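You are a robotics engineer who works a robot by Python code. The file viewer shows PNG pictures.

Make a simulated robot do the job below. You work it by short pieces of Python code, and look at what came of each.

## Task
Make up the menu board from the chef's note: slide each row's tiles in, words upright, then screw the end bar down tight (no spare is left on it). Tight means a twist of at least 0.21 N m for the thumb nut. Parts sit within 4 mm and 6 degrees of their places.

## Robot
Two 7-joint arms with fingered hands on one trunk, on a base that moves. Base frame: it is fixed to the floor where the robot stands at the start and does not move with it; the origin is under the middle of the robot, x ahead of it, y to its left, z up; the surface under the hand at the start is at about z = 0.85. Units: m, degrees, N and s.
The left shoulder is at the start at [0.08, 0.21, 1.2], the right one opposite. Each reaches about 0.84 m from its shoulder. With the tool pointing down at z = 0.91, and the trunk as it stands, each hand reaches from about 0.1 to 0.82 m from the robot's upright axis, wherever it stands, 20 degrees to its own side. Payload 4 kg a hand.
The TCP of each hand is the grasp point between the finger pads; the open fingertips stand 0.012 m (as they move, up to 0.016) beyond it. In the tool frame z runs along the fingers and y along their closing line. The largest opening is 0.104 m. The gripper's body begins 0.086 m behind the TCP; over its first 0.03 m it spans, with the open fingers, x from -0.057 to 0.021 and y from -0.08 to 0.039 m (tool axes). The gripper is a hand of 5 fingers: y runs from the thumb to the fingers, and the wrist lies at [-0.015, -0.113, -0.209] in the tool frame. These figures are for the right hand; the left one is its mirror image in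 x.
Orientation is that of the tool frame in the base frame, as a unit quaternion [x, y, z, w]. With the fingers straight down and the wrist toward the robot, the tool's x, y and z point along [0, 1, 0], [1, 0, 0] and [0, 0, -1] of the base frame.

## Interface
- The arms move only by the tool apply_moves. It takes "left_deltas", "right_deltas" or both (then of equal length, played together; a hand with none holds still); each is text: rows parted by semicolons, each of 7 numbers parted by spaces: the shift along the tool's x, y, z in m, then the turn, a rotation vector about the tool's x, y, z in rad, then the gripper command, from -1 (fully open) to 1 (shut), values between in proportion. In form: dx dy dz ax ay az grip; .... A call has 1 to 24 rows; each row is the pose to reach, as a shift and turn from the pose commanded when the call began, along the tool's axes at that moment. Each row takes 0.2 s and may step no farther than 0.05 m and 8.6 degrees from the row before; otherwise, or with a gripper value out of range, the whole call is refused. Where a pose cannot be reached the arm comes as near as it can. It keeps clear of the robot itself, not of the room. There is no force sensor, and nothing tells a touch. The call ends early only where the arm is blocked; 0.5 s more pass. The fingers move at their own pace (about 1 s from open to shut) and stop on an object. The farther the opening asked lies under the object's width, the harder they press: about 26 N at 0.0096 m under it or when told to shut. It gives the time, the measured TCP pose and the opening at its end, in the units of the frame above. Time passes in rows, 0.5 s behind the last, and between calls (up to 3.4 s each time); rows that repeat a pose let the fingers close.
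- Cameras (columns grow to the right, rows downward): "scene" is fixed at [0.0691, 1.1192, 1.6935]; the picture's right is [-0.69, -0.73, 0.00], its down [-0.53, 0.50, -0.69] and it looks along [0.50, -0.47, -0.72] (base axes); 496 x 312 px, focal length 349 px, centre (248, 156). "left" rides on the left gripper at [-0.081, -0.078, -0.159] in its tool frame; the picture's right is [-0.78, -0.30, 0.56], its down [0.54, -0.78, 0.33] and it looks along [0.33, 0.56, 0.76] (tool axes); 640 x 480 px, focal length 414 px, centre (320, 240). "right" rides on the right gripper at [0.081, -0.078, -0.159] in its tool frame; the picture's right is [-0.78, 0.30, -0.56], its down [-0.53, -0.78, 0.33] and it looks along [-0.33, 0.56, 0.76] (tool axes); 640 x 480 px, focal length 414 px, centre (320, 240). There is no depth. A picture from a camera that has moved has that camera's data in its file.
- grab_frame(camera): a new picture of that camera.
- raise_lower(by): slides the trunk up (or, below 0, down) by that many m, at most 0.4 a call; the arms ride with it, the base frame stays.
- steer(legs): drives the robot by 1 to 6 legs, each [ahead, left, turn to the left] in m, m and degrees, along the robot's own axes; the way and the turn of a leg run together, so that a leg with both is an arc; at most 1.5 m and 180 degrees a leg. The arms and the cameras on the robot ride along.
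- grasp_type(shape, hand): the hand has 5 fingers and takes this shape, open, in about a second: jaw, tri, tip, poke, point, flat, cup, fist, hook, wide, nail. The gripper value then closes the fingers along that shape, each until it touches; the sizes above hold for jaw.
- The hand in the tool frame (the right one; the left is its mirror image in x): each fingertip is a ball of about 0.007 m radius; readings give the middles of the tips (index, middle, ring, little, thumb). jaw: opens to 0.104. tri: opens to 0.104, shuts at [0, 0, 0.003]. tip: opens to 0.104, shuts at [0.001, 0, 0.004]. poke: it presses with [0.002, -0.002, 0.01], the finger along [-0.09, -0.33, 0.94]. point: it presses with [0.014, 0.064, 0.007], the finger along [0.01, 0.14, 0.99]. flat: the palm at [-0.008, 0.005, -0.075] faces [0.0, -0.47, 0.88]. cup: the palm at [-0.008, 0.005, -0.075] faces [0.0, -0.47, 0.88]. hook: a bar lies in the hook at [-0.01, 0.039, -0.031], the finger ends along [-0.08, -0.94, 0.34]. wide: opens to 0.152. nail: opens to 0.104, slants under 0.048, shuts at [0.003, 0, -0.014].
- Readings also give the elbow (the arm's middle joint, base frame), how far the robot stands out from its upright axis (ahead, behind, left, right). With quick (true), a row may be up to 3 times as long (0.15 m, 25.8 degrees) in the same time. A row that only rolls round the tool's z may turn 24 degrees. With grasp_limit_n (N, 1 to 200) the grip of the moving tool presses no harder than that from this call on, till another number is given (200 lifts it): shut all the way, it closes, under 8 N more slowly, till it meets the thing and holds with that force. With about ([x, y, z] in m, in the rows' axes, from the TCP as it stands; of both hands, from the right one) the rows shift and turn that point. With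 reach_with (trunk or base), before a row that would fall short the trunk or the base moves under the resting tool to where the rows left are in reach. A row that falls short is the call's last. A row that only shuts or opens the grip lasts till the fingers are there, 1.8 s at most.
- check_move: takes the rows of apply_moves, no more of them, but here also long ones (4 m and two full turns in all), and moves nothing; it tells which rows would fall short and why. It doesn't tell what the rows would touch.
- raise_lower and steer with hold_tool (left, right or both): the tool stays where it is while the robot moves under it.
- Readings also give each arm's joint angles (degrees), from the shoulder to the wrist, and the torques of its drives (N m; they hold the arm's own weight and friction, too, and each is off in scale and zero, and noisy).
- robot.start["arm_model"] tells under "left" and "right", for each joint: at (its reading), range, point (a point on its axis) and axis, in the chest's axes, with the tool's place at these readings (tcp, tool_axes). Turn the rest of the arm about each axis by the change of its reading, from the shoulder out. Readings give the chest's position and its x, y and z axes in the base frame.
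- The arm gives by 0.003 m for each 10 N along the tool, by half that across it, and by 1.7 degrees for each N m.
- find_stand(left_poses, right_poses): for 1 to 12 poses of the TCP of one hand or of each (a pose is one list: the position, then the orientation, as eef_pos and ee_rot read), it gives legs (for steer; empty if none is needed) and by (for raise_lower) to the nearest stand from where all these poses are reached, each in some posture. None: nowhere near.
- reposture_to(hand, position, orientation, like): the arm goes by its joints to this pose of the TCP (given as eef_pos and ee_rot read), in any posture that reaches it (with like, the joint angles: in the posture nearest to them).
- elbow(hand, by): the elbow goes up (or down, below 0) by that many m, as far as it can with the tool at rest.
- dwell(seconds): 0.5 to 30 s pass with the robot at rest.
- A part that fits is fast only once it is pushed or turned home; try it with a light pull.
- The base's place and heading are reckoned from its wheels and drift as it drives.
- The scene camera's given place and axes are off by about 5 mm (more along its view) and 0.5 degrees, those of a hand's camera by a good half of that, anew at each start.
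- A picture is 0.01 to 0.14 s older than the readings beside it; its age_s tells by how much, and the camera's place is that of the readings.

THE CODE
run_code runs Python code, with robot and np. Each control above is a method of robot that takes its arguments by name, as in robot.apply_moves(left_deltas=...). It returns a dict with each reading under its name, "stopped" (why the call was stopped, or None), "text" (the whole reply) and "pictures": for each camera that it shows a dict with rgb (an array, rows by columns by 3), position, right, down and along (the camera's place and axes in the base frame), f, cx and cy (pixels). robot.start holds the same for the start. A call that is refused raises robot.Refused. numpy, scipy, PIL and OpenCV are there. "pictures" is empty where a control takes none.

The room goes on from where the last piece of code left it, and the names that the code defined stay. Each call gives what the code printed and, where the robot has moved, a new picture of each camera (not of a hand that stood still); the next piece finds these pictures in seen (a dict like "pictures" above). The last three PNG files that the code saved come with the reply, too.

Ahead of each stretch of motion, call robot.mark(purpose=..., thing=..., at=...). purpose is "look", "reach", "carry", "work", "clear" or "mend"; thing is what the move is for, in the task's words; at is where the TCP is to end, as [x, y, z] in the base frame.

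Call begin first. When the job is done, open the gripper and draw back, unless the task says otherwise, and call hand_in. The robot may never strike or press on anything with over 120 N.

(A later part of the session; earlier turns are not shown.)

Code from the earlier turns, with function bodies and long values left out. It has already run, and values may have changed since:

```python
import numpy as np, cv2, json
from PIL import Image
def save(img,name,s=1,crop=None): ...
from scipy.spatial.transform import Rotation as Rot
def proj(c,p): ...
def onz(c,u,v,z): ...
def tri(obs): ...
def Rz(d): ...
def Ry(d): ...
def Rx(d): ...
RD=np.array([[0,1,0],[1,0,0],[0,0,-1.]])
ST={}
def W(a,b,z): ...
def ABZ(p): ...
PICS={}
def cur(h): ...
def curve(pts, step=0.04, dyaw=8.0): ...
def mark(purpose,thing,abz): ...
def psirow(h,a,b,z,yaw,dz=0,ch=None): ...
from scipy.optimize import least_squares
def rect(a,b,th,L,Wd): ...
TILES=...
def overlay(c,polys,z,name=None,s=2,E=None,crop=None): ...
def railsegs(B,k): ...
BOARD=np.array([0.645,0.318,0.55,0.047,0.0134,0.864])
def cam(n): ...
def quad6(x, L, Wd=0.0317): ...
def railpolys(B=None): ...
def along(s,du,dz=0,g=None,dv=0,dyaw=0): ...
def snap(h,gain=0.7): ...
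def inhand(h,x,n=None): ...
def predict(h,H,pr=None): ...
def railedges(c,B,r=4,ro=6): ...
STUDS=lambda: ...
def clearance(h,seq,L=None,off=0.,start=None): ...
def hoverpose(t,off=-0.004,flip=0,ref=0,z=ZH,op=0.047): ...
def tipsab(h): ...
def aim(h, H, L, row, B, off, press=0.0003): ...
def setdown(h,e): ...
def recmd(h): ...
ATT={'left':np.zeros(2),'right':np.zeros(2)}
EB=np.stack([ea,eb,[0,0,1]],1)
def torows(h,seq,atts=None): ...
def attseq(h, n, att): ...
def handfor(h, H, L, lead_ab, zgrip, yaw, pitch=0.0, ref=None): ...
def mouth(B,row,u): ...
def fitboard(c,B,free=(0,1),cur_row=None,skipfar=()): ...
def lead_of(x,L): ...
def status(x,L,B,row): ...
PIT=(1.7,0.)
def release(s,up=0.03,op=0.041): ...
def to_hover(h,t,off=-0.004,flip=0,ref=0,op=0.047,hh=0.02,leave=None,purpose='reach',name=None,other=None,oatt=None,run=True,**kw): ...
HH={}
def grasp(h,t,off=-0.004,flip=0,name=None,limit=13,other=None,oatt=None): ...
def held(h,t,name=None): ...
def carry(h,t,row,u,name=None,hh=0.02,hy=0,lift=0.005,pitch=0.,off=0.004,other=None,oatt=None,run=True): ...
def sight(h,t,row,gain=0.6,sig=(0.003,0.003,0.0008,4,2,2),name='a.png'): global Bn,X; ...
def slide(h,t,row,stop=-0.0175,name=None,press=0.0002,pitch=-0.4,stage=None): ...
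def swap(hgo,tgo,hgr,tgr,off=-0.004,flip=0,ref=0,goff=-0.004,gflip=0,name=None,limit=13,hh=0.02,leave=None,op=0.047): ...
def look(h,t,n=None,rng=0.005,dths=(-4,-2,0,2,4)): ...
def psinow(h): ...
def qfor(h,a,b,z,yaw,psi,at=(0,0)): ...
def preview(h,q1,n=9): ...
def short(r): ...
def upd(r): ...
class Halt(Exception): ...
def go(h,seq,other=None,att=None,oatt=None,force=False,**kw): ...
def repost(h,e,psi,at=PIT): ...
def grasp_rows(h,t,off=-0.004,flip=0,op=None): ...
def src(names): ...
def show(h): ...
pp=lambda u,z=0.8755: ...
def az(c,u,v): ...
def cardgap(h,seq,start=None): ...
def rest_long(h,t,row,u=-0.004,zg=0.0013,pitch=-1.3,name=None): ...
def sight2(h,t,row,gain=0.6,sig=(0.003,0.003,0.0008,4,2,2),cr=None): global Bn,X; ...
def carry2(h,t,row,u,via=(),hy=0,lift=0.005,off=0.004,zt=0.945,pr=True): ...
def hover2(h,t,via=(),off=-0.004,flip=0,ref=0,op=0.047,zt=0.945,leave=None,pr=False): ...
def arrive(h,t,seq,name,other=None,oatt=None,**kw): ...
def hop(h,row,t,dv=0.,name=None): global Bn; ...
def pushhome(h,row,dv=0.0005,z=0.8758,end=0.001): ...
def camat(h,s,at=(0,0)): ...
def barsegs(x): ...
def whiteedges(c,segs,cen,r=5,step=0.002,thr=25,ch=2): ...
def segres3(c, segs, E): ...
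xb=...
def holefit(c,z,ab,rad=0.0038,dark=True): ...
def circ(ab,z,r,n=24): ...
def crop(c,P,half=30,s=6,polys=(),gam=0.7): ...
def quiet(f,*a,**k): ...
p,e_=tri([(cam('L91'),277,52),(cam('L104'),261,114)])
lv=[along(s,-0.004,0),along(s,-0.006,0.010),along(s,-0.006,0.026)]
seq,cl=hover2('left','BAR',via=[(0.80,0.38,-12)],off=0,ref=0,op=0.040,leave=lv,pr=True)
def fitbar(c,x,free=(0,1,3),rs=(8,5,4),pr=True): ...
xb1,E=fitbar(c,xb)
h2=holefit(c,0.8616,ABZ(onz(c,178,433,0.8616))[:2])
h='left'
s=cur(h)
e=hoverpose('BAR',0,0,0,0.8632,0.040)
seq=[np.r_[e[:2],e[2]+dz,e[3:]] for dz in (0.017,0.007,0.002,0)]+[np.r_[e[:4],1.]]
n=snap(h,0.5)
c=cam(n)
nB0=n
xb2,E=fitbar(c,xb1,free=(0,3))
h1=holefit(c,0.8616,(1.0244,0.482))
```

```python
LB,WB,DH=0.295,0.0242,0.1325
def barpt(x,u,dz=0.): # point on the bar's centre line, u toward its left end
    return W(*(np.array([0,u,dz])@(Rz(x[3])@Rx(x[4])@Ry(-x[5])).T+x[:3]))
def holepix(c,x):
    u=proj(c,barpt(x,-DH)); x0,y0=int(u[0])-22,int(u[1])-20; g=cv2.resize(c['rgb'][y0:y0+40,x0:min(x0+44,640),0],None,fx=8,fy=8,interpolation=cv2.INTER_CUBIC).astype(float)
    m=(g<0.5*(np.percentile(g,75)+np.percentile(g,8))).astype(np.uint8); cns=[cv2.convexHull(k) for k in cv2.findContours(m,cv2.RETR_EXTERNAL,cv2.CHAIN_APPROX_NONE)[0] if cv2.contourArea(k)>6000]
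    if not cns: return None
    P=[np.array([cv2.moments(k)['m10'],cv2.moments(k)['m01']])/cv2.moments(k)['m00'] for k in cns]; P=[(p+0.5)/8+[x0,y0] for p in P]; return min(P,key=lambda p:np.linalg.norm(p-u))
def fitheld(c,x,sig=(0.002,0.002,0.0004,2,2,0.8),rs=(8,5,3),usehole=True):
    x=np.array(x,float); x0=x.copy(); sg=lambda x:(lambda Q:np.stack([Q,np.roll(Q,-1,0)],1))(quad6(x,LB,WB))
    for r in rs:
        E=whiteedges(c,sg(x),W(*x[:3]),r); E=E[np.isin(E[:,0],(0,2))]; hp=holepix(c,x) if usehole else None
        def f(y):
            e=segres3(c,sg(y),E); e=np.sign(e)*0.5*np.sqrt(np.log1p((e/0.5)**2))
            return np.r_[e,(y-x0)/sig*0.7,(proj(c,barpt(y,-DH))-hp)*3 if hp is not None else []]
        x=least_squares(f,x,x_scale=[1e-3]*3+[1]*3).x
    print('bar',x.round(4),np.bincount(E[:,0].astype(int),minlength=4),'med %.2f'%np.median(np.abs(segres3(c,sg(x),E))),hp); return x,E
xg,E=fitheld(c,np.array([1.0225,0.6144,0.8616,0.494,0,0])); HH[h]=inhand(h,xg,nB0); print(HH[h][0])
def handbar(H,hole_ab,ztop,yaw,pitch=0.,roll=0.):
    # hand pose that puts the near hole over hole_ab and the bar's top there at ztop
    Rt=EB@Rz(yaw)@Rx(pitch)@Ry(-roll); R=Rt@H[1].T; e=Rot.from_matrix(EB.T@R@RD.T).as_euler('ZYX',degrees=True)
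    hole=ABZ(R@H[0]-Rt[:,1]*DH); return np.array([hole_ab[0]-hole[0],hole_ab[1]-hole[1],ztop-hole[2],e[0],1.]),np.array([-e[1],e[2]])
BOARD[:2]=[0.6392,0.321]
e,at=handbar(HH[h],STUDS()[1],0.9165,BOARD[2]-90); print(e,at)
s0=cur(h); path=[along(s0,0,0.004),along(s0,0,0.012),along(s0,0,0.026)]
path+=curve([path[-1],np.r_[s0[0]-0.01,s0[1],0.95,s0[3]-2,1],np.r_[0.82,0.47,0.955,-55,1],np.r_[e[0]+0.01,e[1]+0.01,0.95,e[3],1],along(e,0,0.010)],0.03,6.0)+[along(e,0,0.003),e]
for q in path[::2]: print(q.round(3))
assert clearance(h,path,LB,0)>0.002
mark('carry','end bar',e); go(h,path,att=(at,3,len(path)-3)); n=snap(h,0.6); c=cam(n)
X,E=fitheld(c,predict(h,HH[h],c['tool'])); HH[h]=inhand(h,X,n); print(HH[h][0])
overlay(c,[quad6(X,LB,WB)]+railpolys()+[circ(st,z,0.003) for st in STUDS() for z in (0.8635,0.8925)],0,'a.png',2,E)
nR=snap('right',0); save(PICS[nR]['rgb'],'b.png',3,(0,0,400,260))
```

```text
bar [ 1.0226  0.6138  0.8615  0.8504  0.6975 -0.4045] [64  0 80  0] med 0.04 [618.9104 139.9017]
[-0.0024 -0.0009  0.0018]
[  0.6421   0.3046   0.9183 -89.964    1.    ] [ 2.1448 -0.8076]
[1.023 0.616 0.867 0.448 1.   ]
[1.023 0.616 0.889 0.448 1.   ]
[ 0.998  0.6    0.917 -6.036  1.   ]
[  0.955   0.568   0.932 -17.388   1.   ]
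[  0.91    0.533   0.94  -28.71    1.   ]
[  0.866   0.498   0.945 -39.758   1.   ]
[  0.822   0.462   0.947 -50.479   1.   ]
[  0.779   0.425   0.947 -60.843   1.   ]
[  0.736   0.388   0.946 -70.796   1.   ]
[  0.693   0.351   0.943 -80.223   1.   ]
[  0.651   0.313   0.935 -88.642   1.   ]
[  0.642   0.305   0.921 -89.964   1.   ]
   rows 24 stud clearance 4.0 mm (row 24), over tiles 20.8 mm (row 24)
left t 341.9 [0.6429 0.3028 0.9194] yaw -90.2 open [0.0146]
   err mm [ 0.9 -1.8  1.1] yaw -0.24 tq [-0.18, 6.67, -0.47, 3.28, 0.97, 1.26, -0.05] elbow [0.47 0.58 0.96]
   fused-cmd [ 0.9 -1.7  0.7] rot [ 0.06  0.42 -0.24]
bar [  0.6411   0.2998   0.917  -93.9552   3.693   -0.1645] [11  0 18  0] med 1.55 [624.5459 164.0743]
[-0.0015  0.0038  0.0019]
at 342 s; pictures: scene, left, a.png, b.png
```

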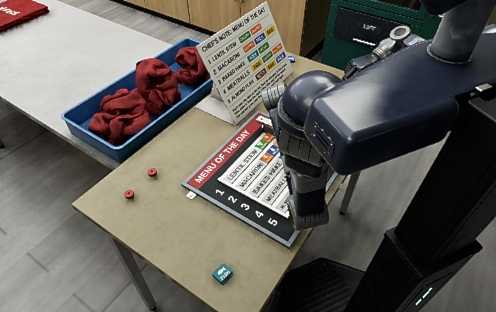

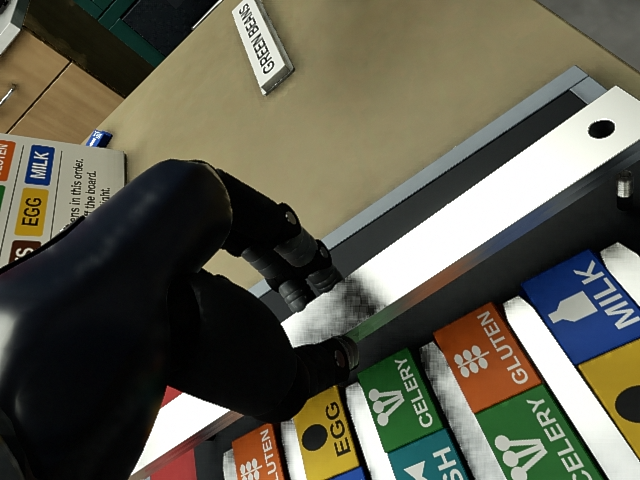

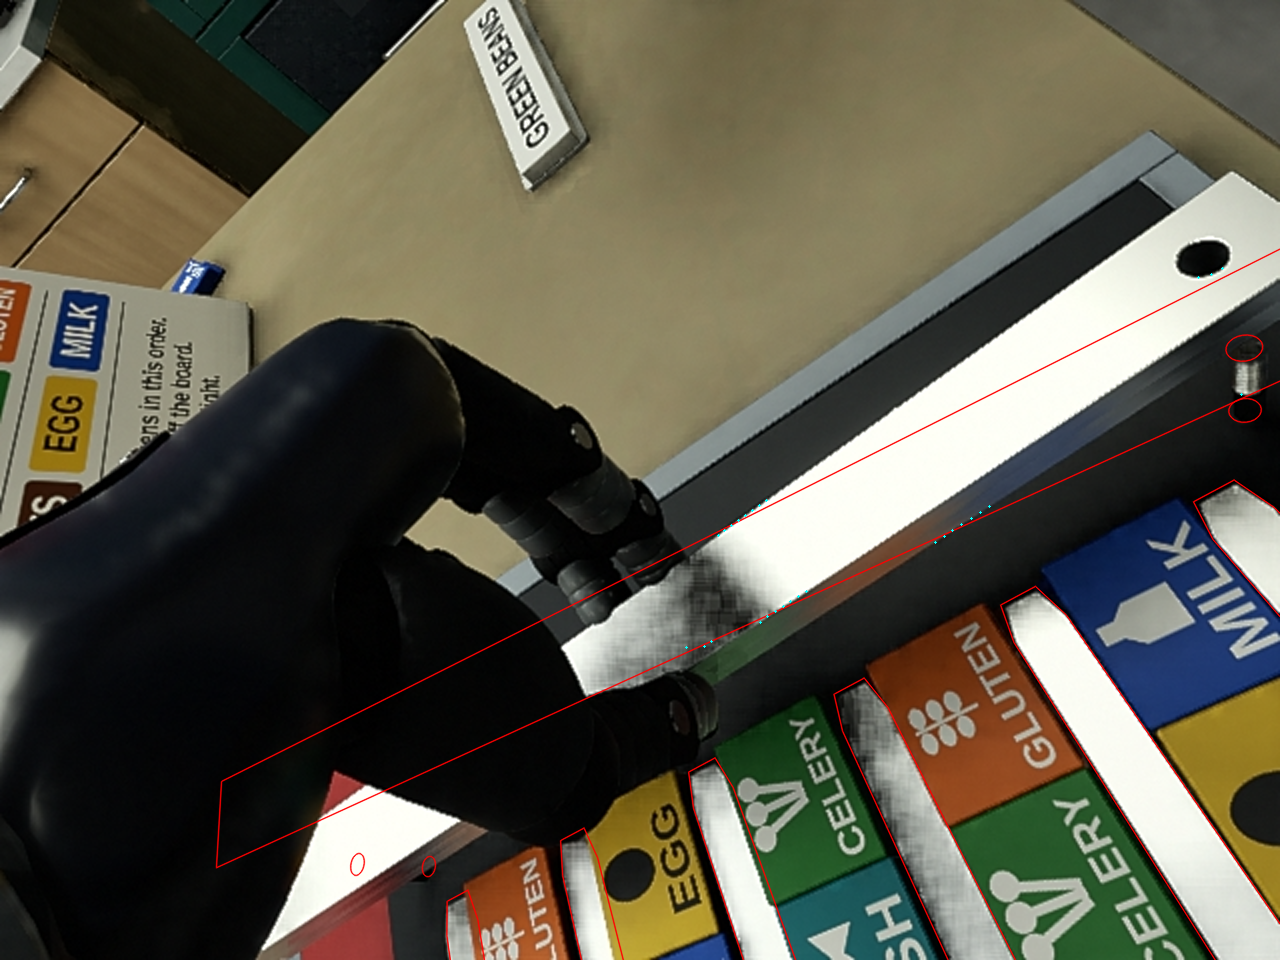

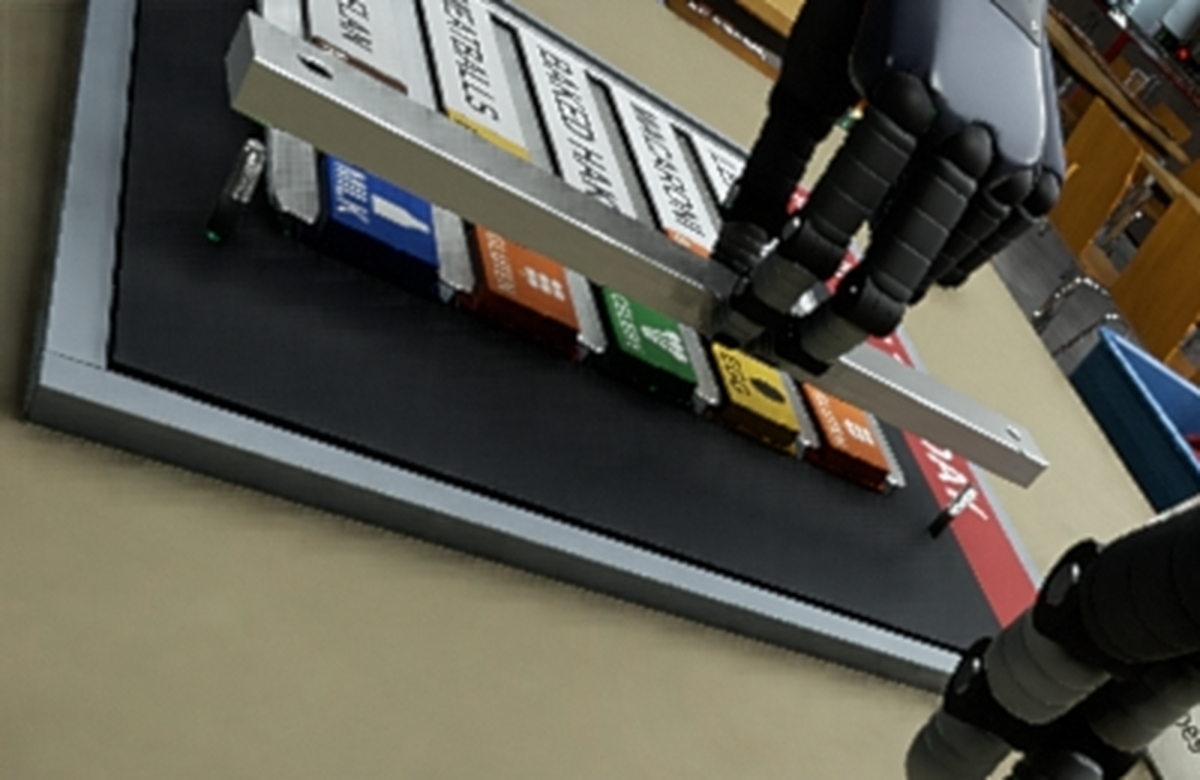

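```python
def holepix(c,x,u=None):
    u=proj(c,barpt(x,-DH)) if u is None else np.array(u,float); x0,y0=int(u[0])-24,int(u[1])-20; g=cv2.resize(c['rgb'][y0:y0+40,x0:min(x0+48,640),0],None,fx=8,fy=8,interpolation=cv2.INTER_CUBIC).astype(float)
    m=(g<0.5*(np.percentile(g,75)+g.min())).astype(np.uint8); P=[]
    for k in cv2.findContours(m,cv2.RETR_EXTERNAL,cv2.CHAIN_APPROX_NONE)[0]:
        bx=cv2.boundingRect(k)
        if cv2.contourArea(k)>6000 and bx[0]>0 and bx[1]>0 and bx[0]+bx[2]<g.shape[1] and bx[1]+bx[3]<g.shape[0]:
            M=cv2.moments(cv2.convexHull(k)); P.append((np.array([M['m10'],M['m01']])/M['m00']+0.5)/8+[x0,y0])
    return min(P,key=lambda p:np.linalg.norm(p-u)) if P else None
x0=predict(h,inhand(h,np.array([1.0225,0.6144,0.8616,0.494,0,0]),nB0),c['tool']); hp=holepix(c,x0,(601,129)); print(x0,hp)
x1=x0.copy(); x1[[3,4]]+=least_squares(lambda d:proj(c,barpt(x0+[0,0,0,d[0],d[1],0],-DH))-hp,[0,0]).x; print(x1)
X,E=fitheld(c,x1,sig=(0.001,0.001,0.0004,2,2,1.0))
overlay(c,[quad6(X,LB,WB)]+railpolys()+[circ(st,z,0.003) for st in STUDS() for z in (0.8635,0.8925)],0,'a.png',2,E)
cR=cam(nR)
def barpolys(x):
    Q=quad6(x,LB,WB); dn=barpt(x,0,-0.012)-barpt(x,0); R_=EB@Rz(x[3])@Rx(x[4])@Ry(-x[5]); t=np.linspace(0,2*np.pi,20)[:,None]
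    return [Q,Q+dn]+[barpt(x,u)+0.004*(np.cos(t)*R_[:,0]+np.sin(t)*R_[:,1]) for u in (-DH,DH)]
studpolys=lambda:[circ(st,z,0.003) for st in STUDS() for z in (0.8635,0.877,0.8925)]
overlay(cR,barpolys(X)+studpolys()+railpolys(),0,'b.png',4,None,(40,0,380,200));
```

```text
[  0.6408   0.3046   0.917  -90.0871  -0.9363   0.3191] [601.4893 129.3357]
[  0.6408   0.3046   0.917  -86.2977   0.1203   0.3191]
bar [  0.6409   0.3045   0.917  -86.3725  -0.0279  -0.3096] [66  0 88  0] med 0.09 [601.4893 129.3357]
at 342 s; pictures: a.png, b.png
```

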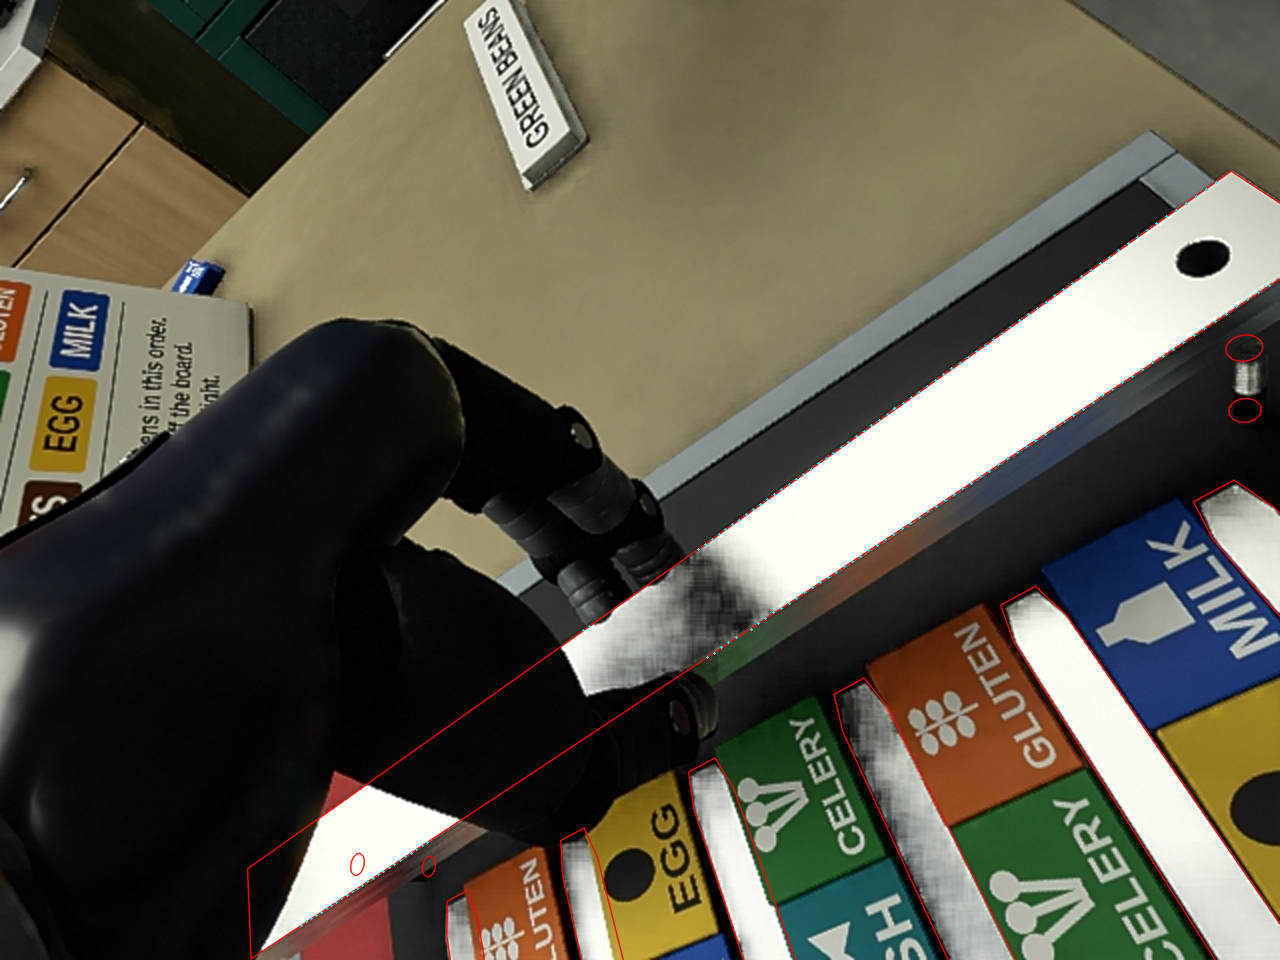

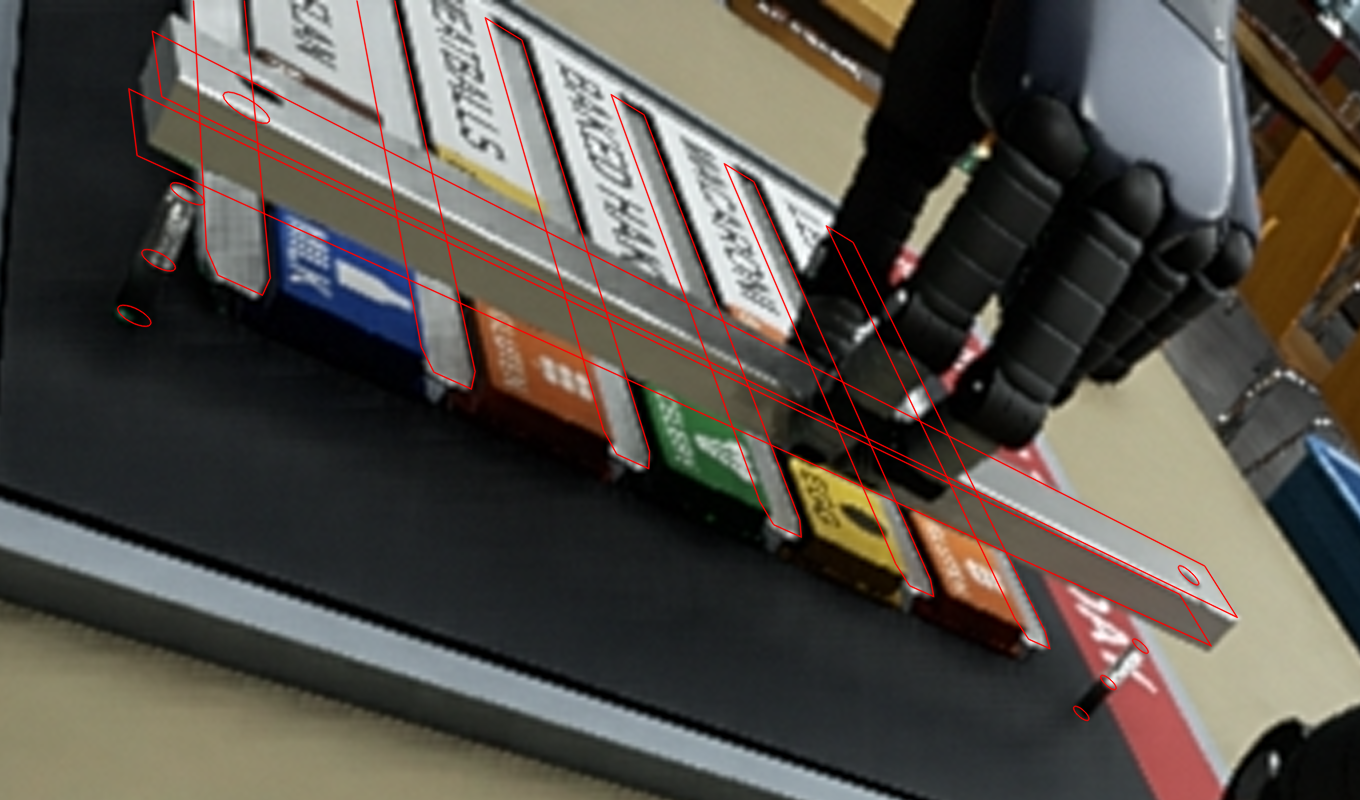

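```python
def zoom(c,u,half=20,s=10,gam=0.7,polys=()):
    x0,y0=int(round(u[0]))-half,int(round(u[1]))-half
    M=np.array([[s,0,-x0*s+(s-1)/2],[0,s,-y0*s+(s-1)/2]],float); im=cv2.warpAffine(c['rgb'],M,(2*half*s,2*half*s),flags=cv2.INTER_CUBIC); im=(255*(im/255.)**gam).astype(np.uint8)
    for Q in polys: cv2.polylines(im,[np.round(((proj(c,Q)-[x0,y0])*s-0.5)*16).astype(np.int32)],True,(255,0,0),1,cv2.LINE_AA,4)
    for k in range(0,2*half):
        if (x0+k)%10==0: im[:6,k*s]=(0,255,255); cv2.putText(im,str(x0+k),(k*s+2,14),0,0.4,(0,255,255),1)
        if (y0+k)%10==0: im[k*s,:6]=(0,255,255); cv2.putText(im,str(y0+k),(6,k*s+4),0,0.4,(0,255,255),1)
    return im
def avgpic(h,n,k=6):
    c=cam(n); c['rgb']=np.mean([robot.grab_frame(camera=h)['pictures'][h]['rgb'] for _ in range(k)],0).round().astype(np.uint8); return c
cR=avgpic('right',nR); cL=avgpic('left',n)
sp=studpolys()
Image.fromarray(np.vstack([np.hstack([zoom(cR,(80,63),22,10,0.6,sp),zoom(cR,(95,22),22,10),zoom(cR,(320,168),22,10,0.6,sp)]),np.hstack([zoom(cR,(338,148),22,10),zoom(cL,(618,190),22,10,0.5,sp),zoom(cL,(205,435),22,10,0.5,sp)])])).save('a.png')
```

```text
at 342 s; pictures: a.png
```

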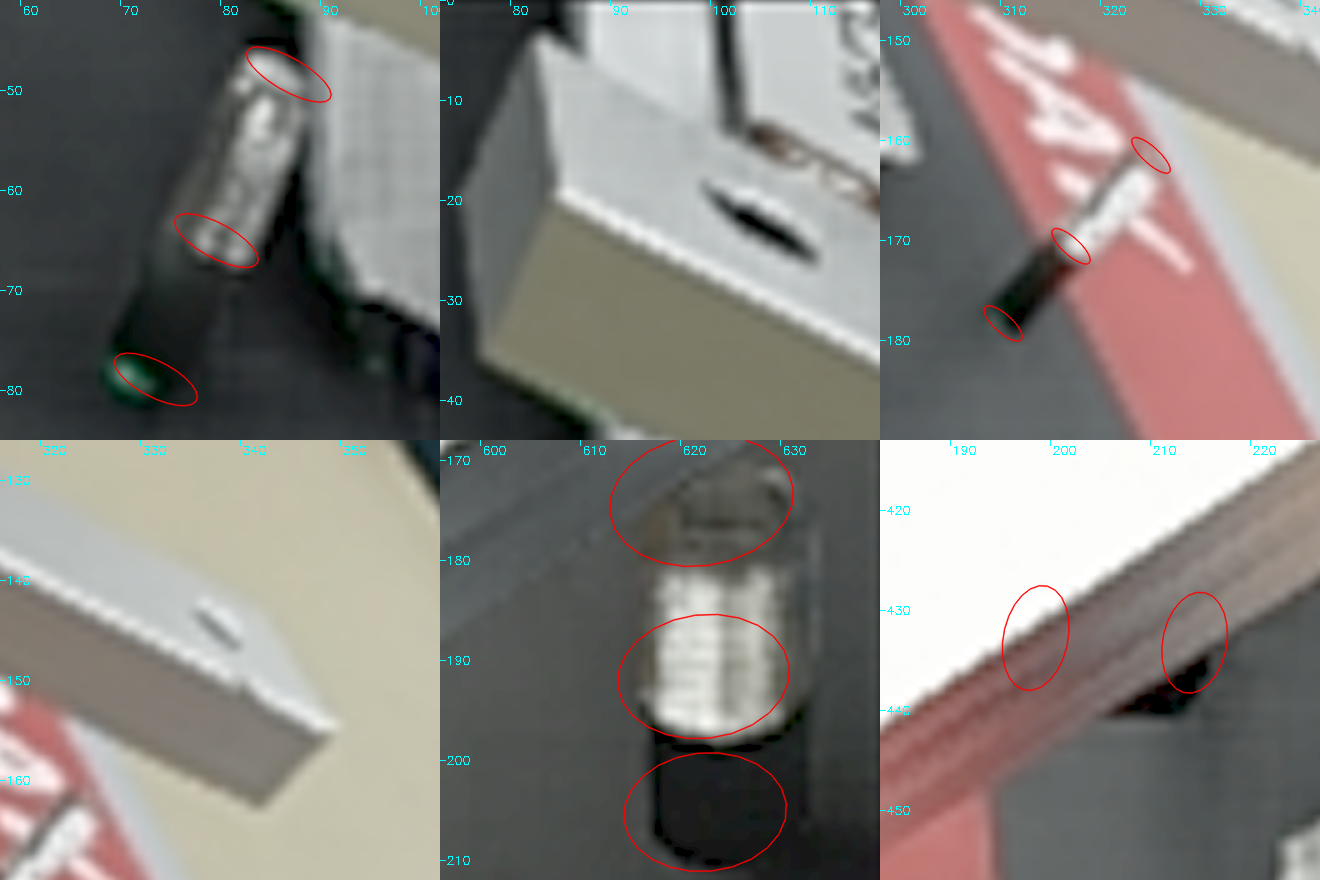

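```python
def adj(c,d):
    c=dict(c); R=Rot.from_rotvec(d[3:6]).as_matrix(); c['position']=c['position']+d[:3]
    for k in ('right','down','along'): c[k]=R@c[k]
    c['f']=c['f']*(1+d[6]); return c
RS_PTS=[(1,0.8925,85.2,48.2),(1,0.877,78.3,65.0),(1,0.8635,72.6,79.0),(0,0.8925,324.3,162.3),(0,0.877,317,170.7),(0,0.8635,310.3,178.3)]
def barcorner(x,su,sv,dz=0.): return W(*(np.array([sv*WB/2,su*LB/2,dz])@(Rz(x[3])@Rx(x[4])@Ry(-x[5])).T+x[:3]))
def joint(cL,cR,x0,E,hp,Lst,Rbar,xprior=None):
    EE=railedges(cL,BOARD,3,3); EE={k:e_[(e_[:,0]==2)|((e_[:,0]==1)&(k>=3))|((e_[:,0]==0)&(k<=3))] for k,e_ in EE.items()}
    sg=lambda x:(lambda Q:np.stack([Q,np.roll(Q,-1,0)],1))(quad6(x,LB,WB)); S=STUDS()
    def parts(v):
        x=v[:6]; a=adj(cL,v[6:13]); b=adj(cR,v[13:20]); rb=lambda e,s:np.sign(e)*s*np.sqrt(np.log1p((e/s)**2))
        return dict(edges=rb(segres3(a,sg(x),E),0.5)*0.7,hole=(proj(a,barpt(x,-DH))-hp)*3,
            rails=np.concatenate([rb(segres3(a,railsegs(BOARD,k)[0],e_),0.7)*0.5 for k,e_ in EE.items() if len(e_)]),
            lst=np.concatenate([(proj(a,W(*S[i],z))-[u,v_])*1.5 for i,z,u,v_ in Lst]) if Lst else np.zeros(0),
            rst=np.concatenate([(proj(b,W(*S[i],z))-[u,v_])*2 for i,z,u,v_ in RS_PTS]),
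            rbar=np.concatenate([(proj(b,barpt(x,k*DH) if np.isscalar(k) else barcorner(x,*k))-[u,v_])*2 for k,u,v_ in Rbar]),
            pri=np.r_[v[6:13]/([0.0015]*3+[0.004]*3+[0.006]),v[13:20]/([0.002]*3+[0.005]*3+[0.006]),(x-x0)/[0.004,0.004,0.002,3,3,1.5]])
    s=least_squares(lambda v:np.concatenate(list(parts(v).values())),np.r_[x0,np.zeros(14)],x_scale=np.r_[[1e-3]*3,[1]*3,[1e-3]*14]); v=s.x; P=parts(v)
    print('cams',(v[6:13]*1e3).round(1),(v[13:]*1e3).round(1)); print({k:(np.round(p/dict(hole=3,lst=1.5,rst=2,rbar=2)[k],1).tolist() if k in('hole','lst','rst','rbar') else round(float(np.sqrt(np.mean(p**2))),2)) for k,p in P.items() if len(p)})
    x=v[:6]; print('bar',x.round(4))
    for nm,u,i in (('near',-DH,1),('far',DH,0)): p=ABZ(barpt(x,u,-0.012)); print(nm,'hole - stud: a %.1f b %.1f, underside over stud top %.1f mm'%(*((p[:2]-S[i])*1e3),(p[2]-0.8925)*1e3))
    return x,v
Lst=[(1,0.8925,624.7,174.5),(1,0.877,624.5,192),(1,0.8635,624.8,204.8),(0,0.8635,212.7,435.7)]
Rbar=[(-1,105.0,22.2),(1,337.7,145.0),((-1,1),84.6,19.0),((-1,-1),82.6,3.2),((-1,1,-0.012),77,35.5),((1,1),349.8,154.5),((1,1,-0.012),342,162.8)]
XJ,v=joint(cL,cR,X,E,hp,Lst,Rbar)
```

```text
cams [ 0.1 -0.4 -0.8 -1.2  0.9  0.6  5.2] [ 0.1  0.2 -0.3  1.6 -0.5 -0.6  1.4]
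{'edges': 0.13, 'hole': [-0.2, -0.1], 'rails': 0.31, 'lst': [-0.2, -0.3, 0.1, -0.0, -0.1, 0.9, 0.1, -0.6], 'rst': [0.6, 0.2, 0.2, 0.0, -0.2, -0.0, 0.3, -0.6, -0.4, 0.1, -0.5, 0.2], 'rbar': [0.2, 0.6, 0.0, -0.4, -0.7, 0.9, -0.5, -0.4, 0.4, -1.2, -0.3, 1.0, 0.7, -0.4], 'pri': 0.48}
bar [  0.6429   0.3054   0.9187 -86.7563  -0.8531  -2.3781]
near hole - stud: a 3.3 b -6.2, underside over stud top 16.2 mm
far hole - stud: a 3.4 b 6.9, underside over stud top 12.3 mm
at 342 s; pictures: none, as the robot has not moved
```

```python
HH[h]=inhand(h,XJ,n); e,at=handbar(HH[h],STUDS()[1],0.9088,BOARD[2]-90,pitch=0.2); s=cur(h); print(s,e,at,ATT[h])
seq=[s+(e-s)*np.array([k,k,kz,k,1]) for k,kz in ((0.25,0.2),(0.6,0.5),(0.9,0.8),(1,1))]
go(h,seq,att=(at,0,3)); n=snap(h,0.6); nR=snap('right',0); cR=avgpic('right',nR); cL=avgpic('left',n); vL=v[6:13].copy(); vR=v[13:].copy()
x0=predict(h,HH[h],cL['tool']); hp=holepix(cL,x0,(601,129)); print(x0,hp)
x1=x0.copy(); x1[[3,4]]+=least_squares(lambda d:proj(cL,barpt(x0+[0,0,0,d[0],d[1],0],-DH))-hp,[0,0]).x
X,E=fitheld(cL,x1,sig=(0.002,0.002,0.001,2,2,1.0))
aR=adj(cR,vR); aL=adj(cL,vL); bp=barpolys(x0)
Image.fromarray(np.vstack([np.hstack([zoom(cR,proj(aR,barpt(x0,-DH-0.008,-0.004)),22,10),zoom(cR,proj(aR,barpt(x0,DH+0.004,-0.004)),22,10),zoom(cL,(618,180),22,10,0.5,sp)]),np.hstack([zoom(aR,proj(aR,barpt(x0,-DH-0.008,-0.004)),22,10,0.7,bp),zoom(aR,proj(aR,barpt(x0,DH+0.004,-0.004)),22,10,0.7,bp),zoom(cL,(210,425),22,10,0.5,sp)])])).save('a.png')
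```

```text
[  0.6426   0.3037   0.9188 -90.0995   1.    ] [  0.6393   0.3038   0.9094 -92.9791   1.    ] [4.3674 0.1435] [ 2.1448 -0.8076]
left t 343.0 [0.6385 0.3049 0.9104] yaw -93.0 open [0.0148]
   err mm [-0.8  1.1  1. ] yaw -0.01 tq [0.27, 6.22, -0.1, 3.22, 1.07, 1.26, -0.11] elbow [0.46 0.6  0.95]
   fused-cmd [-0.5  0.7  1. ] rot [-0.09  0.02  0.02]
[  0.6393   0.3059   0.9098 -89.5699   0.175    0.0514] [606.0842 133.9734]
bar [  0.6387   0.3063   0.9101 -90.5389   0.6532   0.5102] [64  0 84  0] med 0.07 [606.0842 133.9734]
at 343 s; pictures: scene, left, a.png
```

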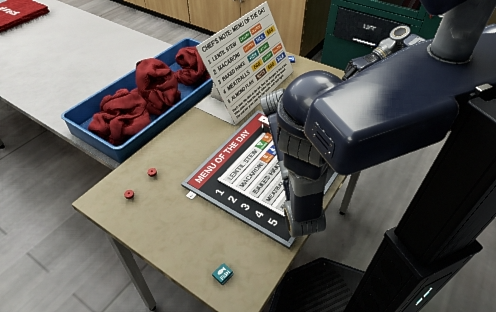

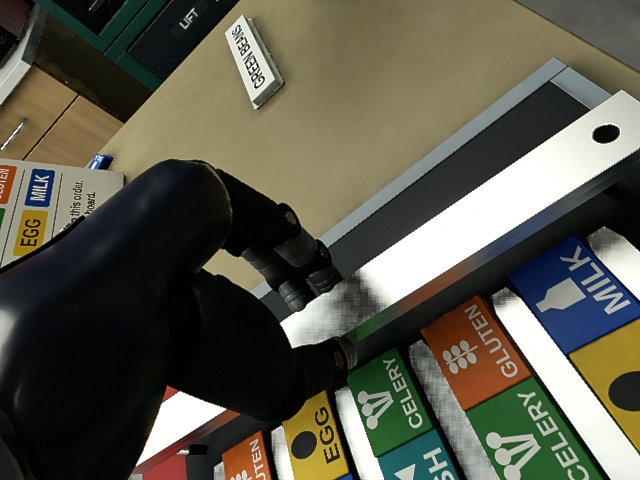

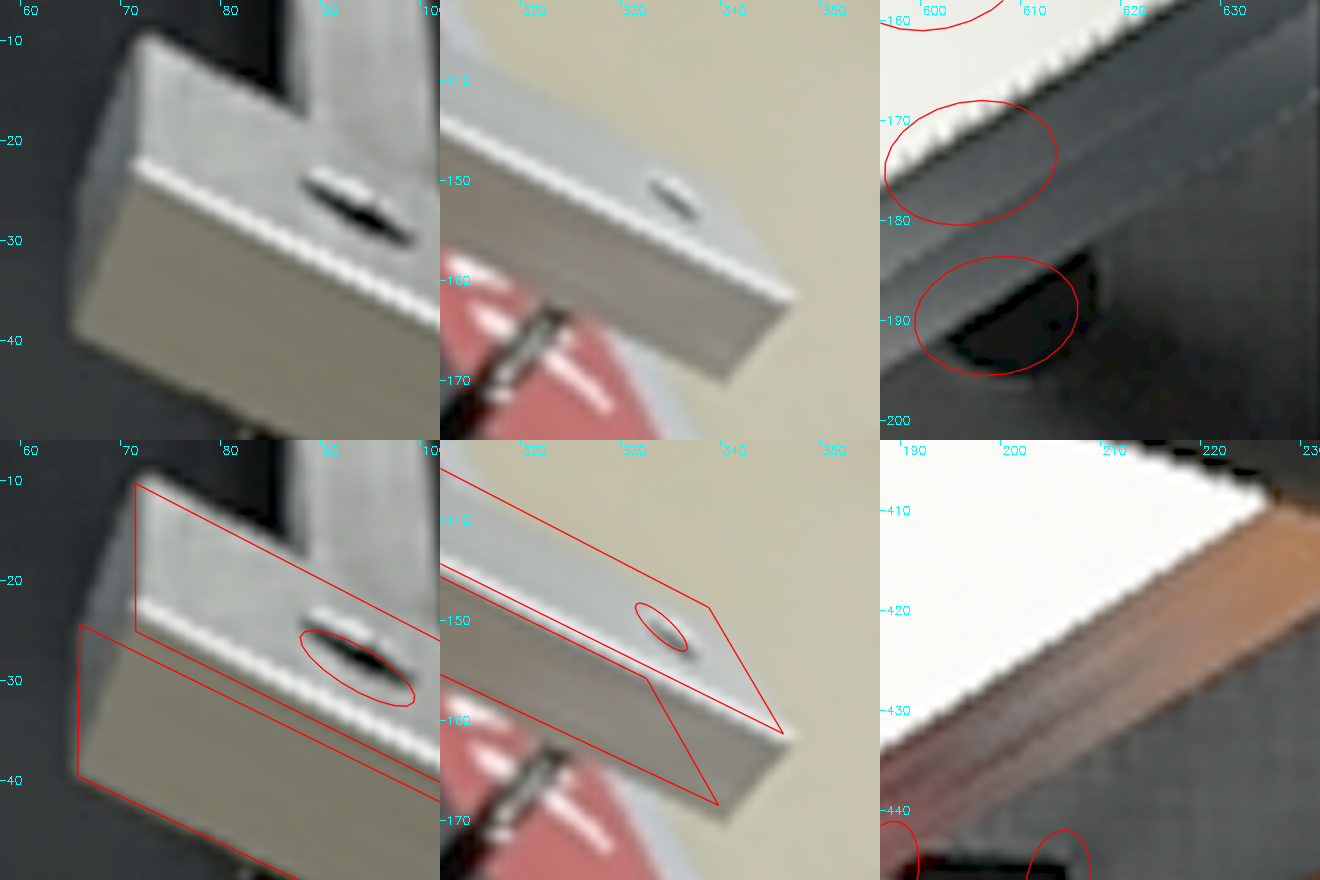

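```python
Image.fromarray(np.hstack([zoom(cL,(192,450),25,12,0.5,sp),zoom(cL,(192,450),25,12,0.5)])).save('a.png'); print([proj(cL,W(*STUDS()[0],z)) for z in (0.8635,0.877,0.8925)],[proj(cL,W(*STUDS()[1],z)) for z in (0.8635,)])
```

```text
[array([205.7476, 447.2969]), array([188.5824, 446.577 ]), array([167.18  , 445.6794])] [array([607.5518, 189.563 ])]
at 343 s; pictures: a.png
```

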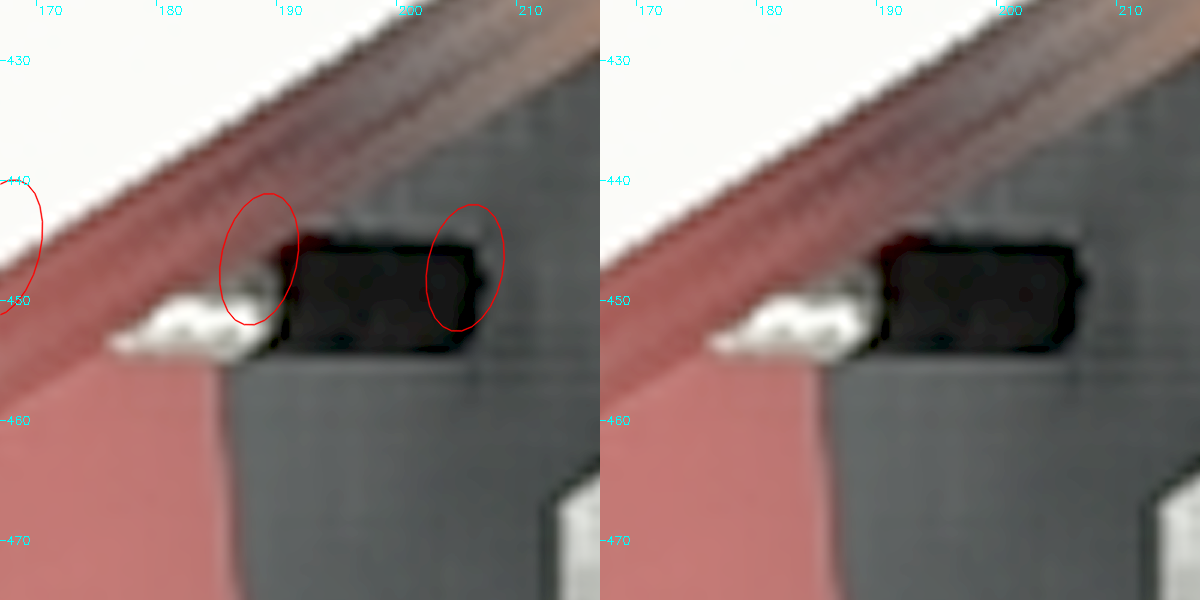

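```python
Lst=[(1,0.8635,609.8,189.6),(0,0.8635,204.2,449.9),(0,0.877,186.8,449.7)]
Rbar=[(-1,93.8,26.7),(1,335.5,151.7),((-1,1),71.3,22.8),((-1,-1),72,9.0),((-1,1,-0.012),65.2,39.3),((1,1),347.6,161.8),((1,1,-0.012),340.5,170.3)]
XJ,v=joint(cL,cR,x0,E,hp,Lst,Rbar)
```

```text
cams [-0.5 -1.  -1.  -0.2 -1.4  0.7  4.8] [ 0.4  0.4 -0.   0.9 -0.5 -0.3  1. ]
{'edges': 0.1, 'hole': [-0.2, -0.2], 'rails': 0.33, 'lst': [-0.1, 0.6, -0.1, -0.0, -0.1, -0.5], 'rst': [0.5, 0.2, 0.2, 0.1, -0.2, -0.0, 0.3, -0.6, -0.4, 0.1, -0.5, 0.2], 'rbar': [-0.2, 0.7, -0.0, -0.0, -0.3, 0.7, -0.1, -0.1, 0.1, -1.4, -0.0, 0.7, 0.6, -0.6], 'pri': 0.35}
bar [  0.6394   0.3059   0.9103 -90.7141   0.3763  -0.6225]
near hole - stud: a -0.1 b 3.1, underside over stud top 4.9 mm
far hole - stud: a 0.4 b -2.1, underside over stud top 6.7 mm
at 343 s; pictures: none, as the robot has not moved
```

```python
def barlook(x0):
    global n,nR,cR,cL,hp,X,E
    nR=snap('right',0); cR=avgpic('right',nR); cL=avgpic('left',n); hp=holepix(cL,x0,hp); print(x0,hp)
    x1=x0.copy(); x1[[3,4]]+=least_squares(lambda d:proj(cL,barpt(x0+[0,0,0,d[0],d[1],0],-DH))-hp,[0,0]).x
    X,E=fitheld(cL,x1,sig=(0.002,0.002,0.001,2,2,1.0)); aR=adj(cR,vR); S=STUDS()
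    u1=proj(aR,barpt(x0,-DH-0.008,-0.004)); u2=proj(aR,barpt(x0,DH+0.004,-0.004)); u3=proj(cL,W(*S[1],0.868)); u4=proj(cL,W(*S[0],0.872))
    print([proj(cL,W(*S[0],z)) for z in (0.8635,0.877)],proj(cL,W(*S[1],0.8635)))
    Image.fromarray(np.vstack([np.hstack([zoom(cR,u1,24,12),zoom(cR,u2,24,12)]),np.hstack([zoom(cL,u3,24,12,0.5,sp),zoom(cL,u4,24,12,0.5,sp)])])).save('a.png')
HH[h]=inhand(h,XJ,n); s=cur(h); e=s+[-0.0001,-0.0005,-0.0028,1.1,0]
go(h,[s+(e-s)*k for k in (0.2,0.5,0.8,1)],att=(ATT[h]+[0.4,0],0,3)); n=snap(h,0.6); x0=predict(h,HH[h],PICS[n]['tool']); barlook(x0)
```

```text
left t 343.9 [0.6382 0.3038 0.9087] yaw -92.1 open [0.0148]
   err mm [-0.6  0.1  1.5] yaw -0.21 tq [-0.08, 5.77, -0.27, 3.12, 0.91, 1.31, 0.0] elbow [0.46 0.6  0.95]
   fused-cmd [-0.6 -0.2  1.1] rot [ 0.05 -0.26 -0.2 ]
[  0.6389   0.3053   0.9082 -89.7304   0.5465  -0.2719] [606.2322 134.4518]
bar [  0.6385   0.306    0.9085 -89.6339   0.833    0.4914] [64  0 83  0] med 0.08 [606.2322 134.4518]
[array([202.998 , 445.1558]), array([185.6554, 444.2405])] [611.5843 191.8825]
at 344 s; pictures: scene, a.png
```

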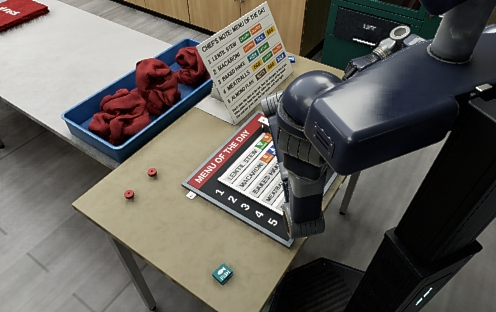

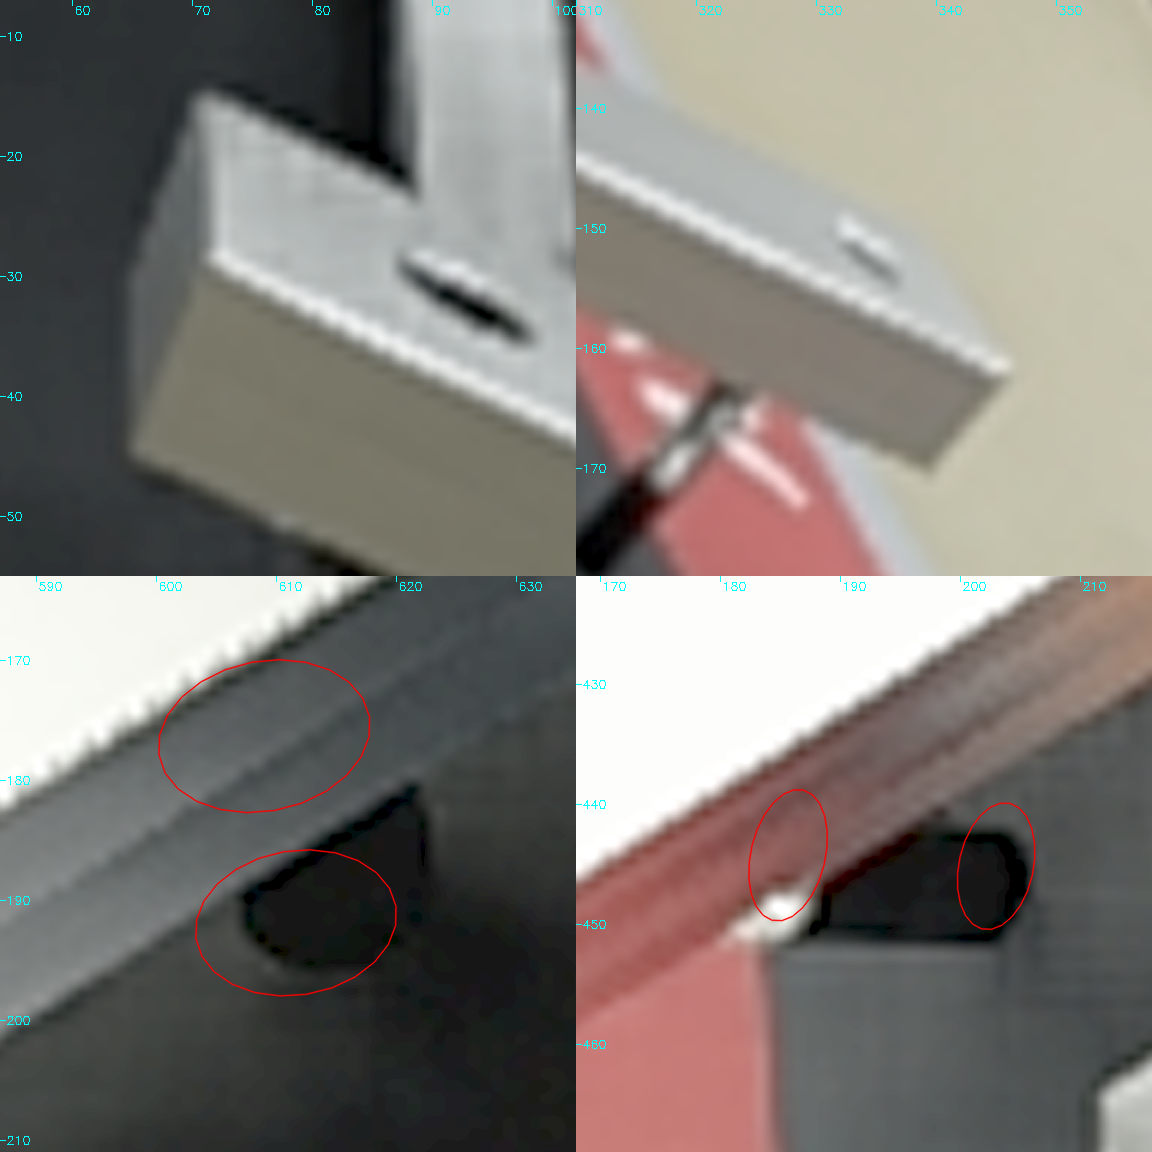

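```python
Lst=[(1,0.8635,615.0,190.3),(0,0.8635,202.7,446.8),(0,0.877,185.2,446.3)]
Rbar=[(-1,92.8,31.6),(1,334.5,151.9),((-1,1),71.6,28.8),((-1,-1),70.7,14.3),((-1,1,-0.012),65.0,45.0),((1,1),346.4,162.0),((1,1,-0.012),339.6,170.4)]
XJ,v=joint(cL,cR,x0,E,hp,Lst,Rbar)
```

```text
cams [ 0.1 -0.9 -1.4  0.4 -3.   0.6  3.3] [-0.1  0.3  0.   0.8 -0.9 -0.9  2.1]
{'edges': 0.1, 'hole': [-0.2, -0.1], 'rails': 0.31, 'lst': [0.1, 0.4, -0.2, -0.1, -0.3, -0.4], 'rst': [0.6, 0.3, 0.3, 0.1, -0.1, 0.0, 0.3, -0.6, -0.4, 0.1, -0.5, 0.3], 'rbar': [0.2, 0.9, -0.2, 0.0, -1.0, 0.4, 0.1, -0.1, 0.0, -1.4, 0.1, 0.6, 0.5, -0.7], 'pri': 0.34}
bar [  0.6398   0.3055   0.9081 -89.815    0.6405  -0.3339]
near hole - stud: a 0.3 b 0.6, underside over stud top 2.1 mm
far hole - stud: a 0.9 b -0.5, underside over stud top 5.1 mm
at 344 s; pictures: none, as the robot has not moved
```

```python
HH[h]=inhand(h,XJ,n); s=cur(h); e=s+[-0.0004,-0.0001,0,0.15,0]; hp0=hp.copy()
mark('work','end bar',np.r_[e[:2],0.8885])
go(h,[along(e,0,dz) for dz in (-0.001,-0.003,-0.005,-0.007,-0.0095)]); n=snap(h,0); x0=predict(h,HH[h],PICS[n]['tool']); barlook(x0); print(hp-hp0)
```

```text
left t 345.2 [0.6379 0.3027 0.8979] yaw -91.6 open [0.0148]
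   err mm [-0.3 -0.8 -0.4] yaw 0.22 tq [-0.27, 6.24, -0.56, 3.23, 1.21, 1.51, -0.03] elbow [0.46 0.61 0.95]
[  0.6393   0.3048   0.8981 -89.4306   0.7251  -0.39  ] [606.7771 134.1439]
bar [  0.6382   0.3053   0.8984 -89.5122   0.47     0.0582] [66  0 83  0] med 0.08 [606.7771 134.1439]
[array([190.0741, 444.3798]), array([171.7337, 443.4462])] [611.324  183.2397]
[ 0.5449 -0.3078]
at 345 s; pictures: scene, left, a.png
```

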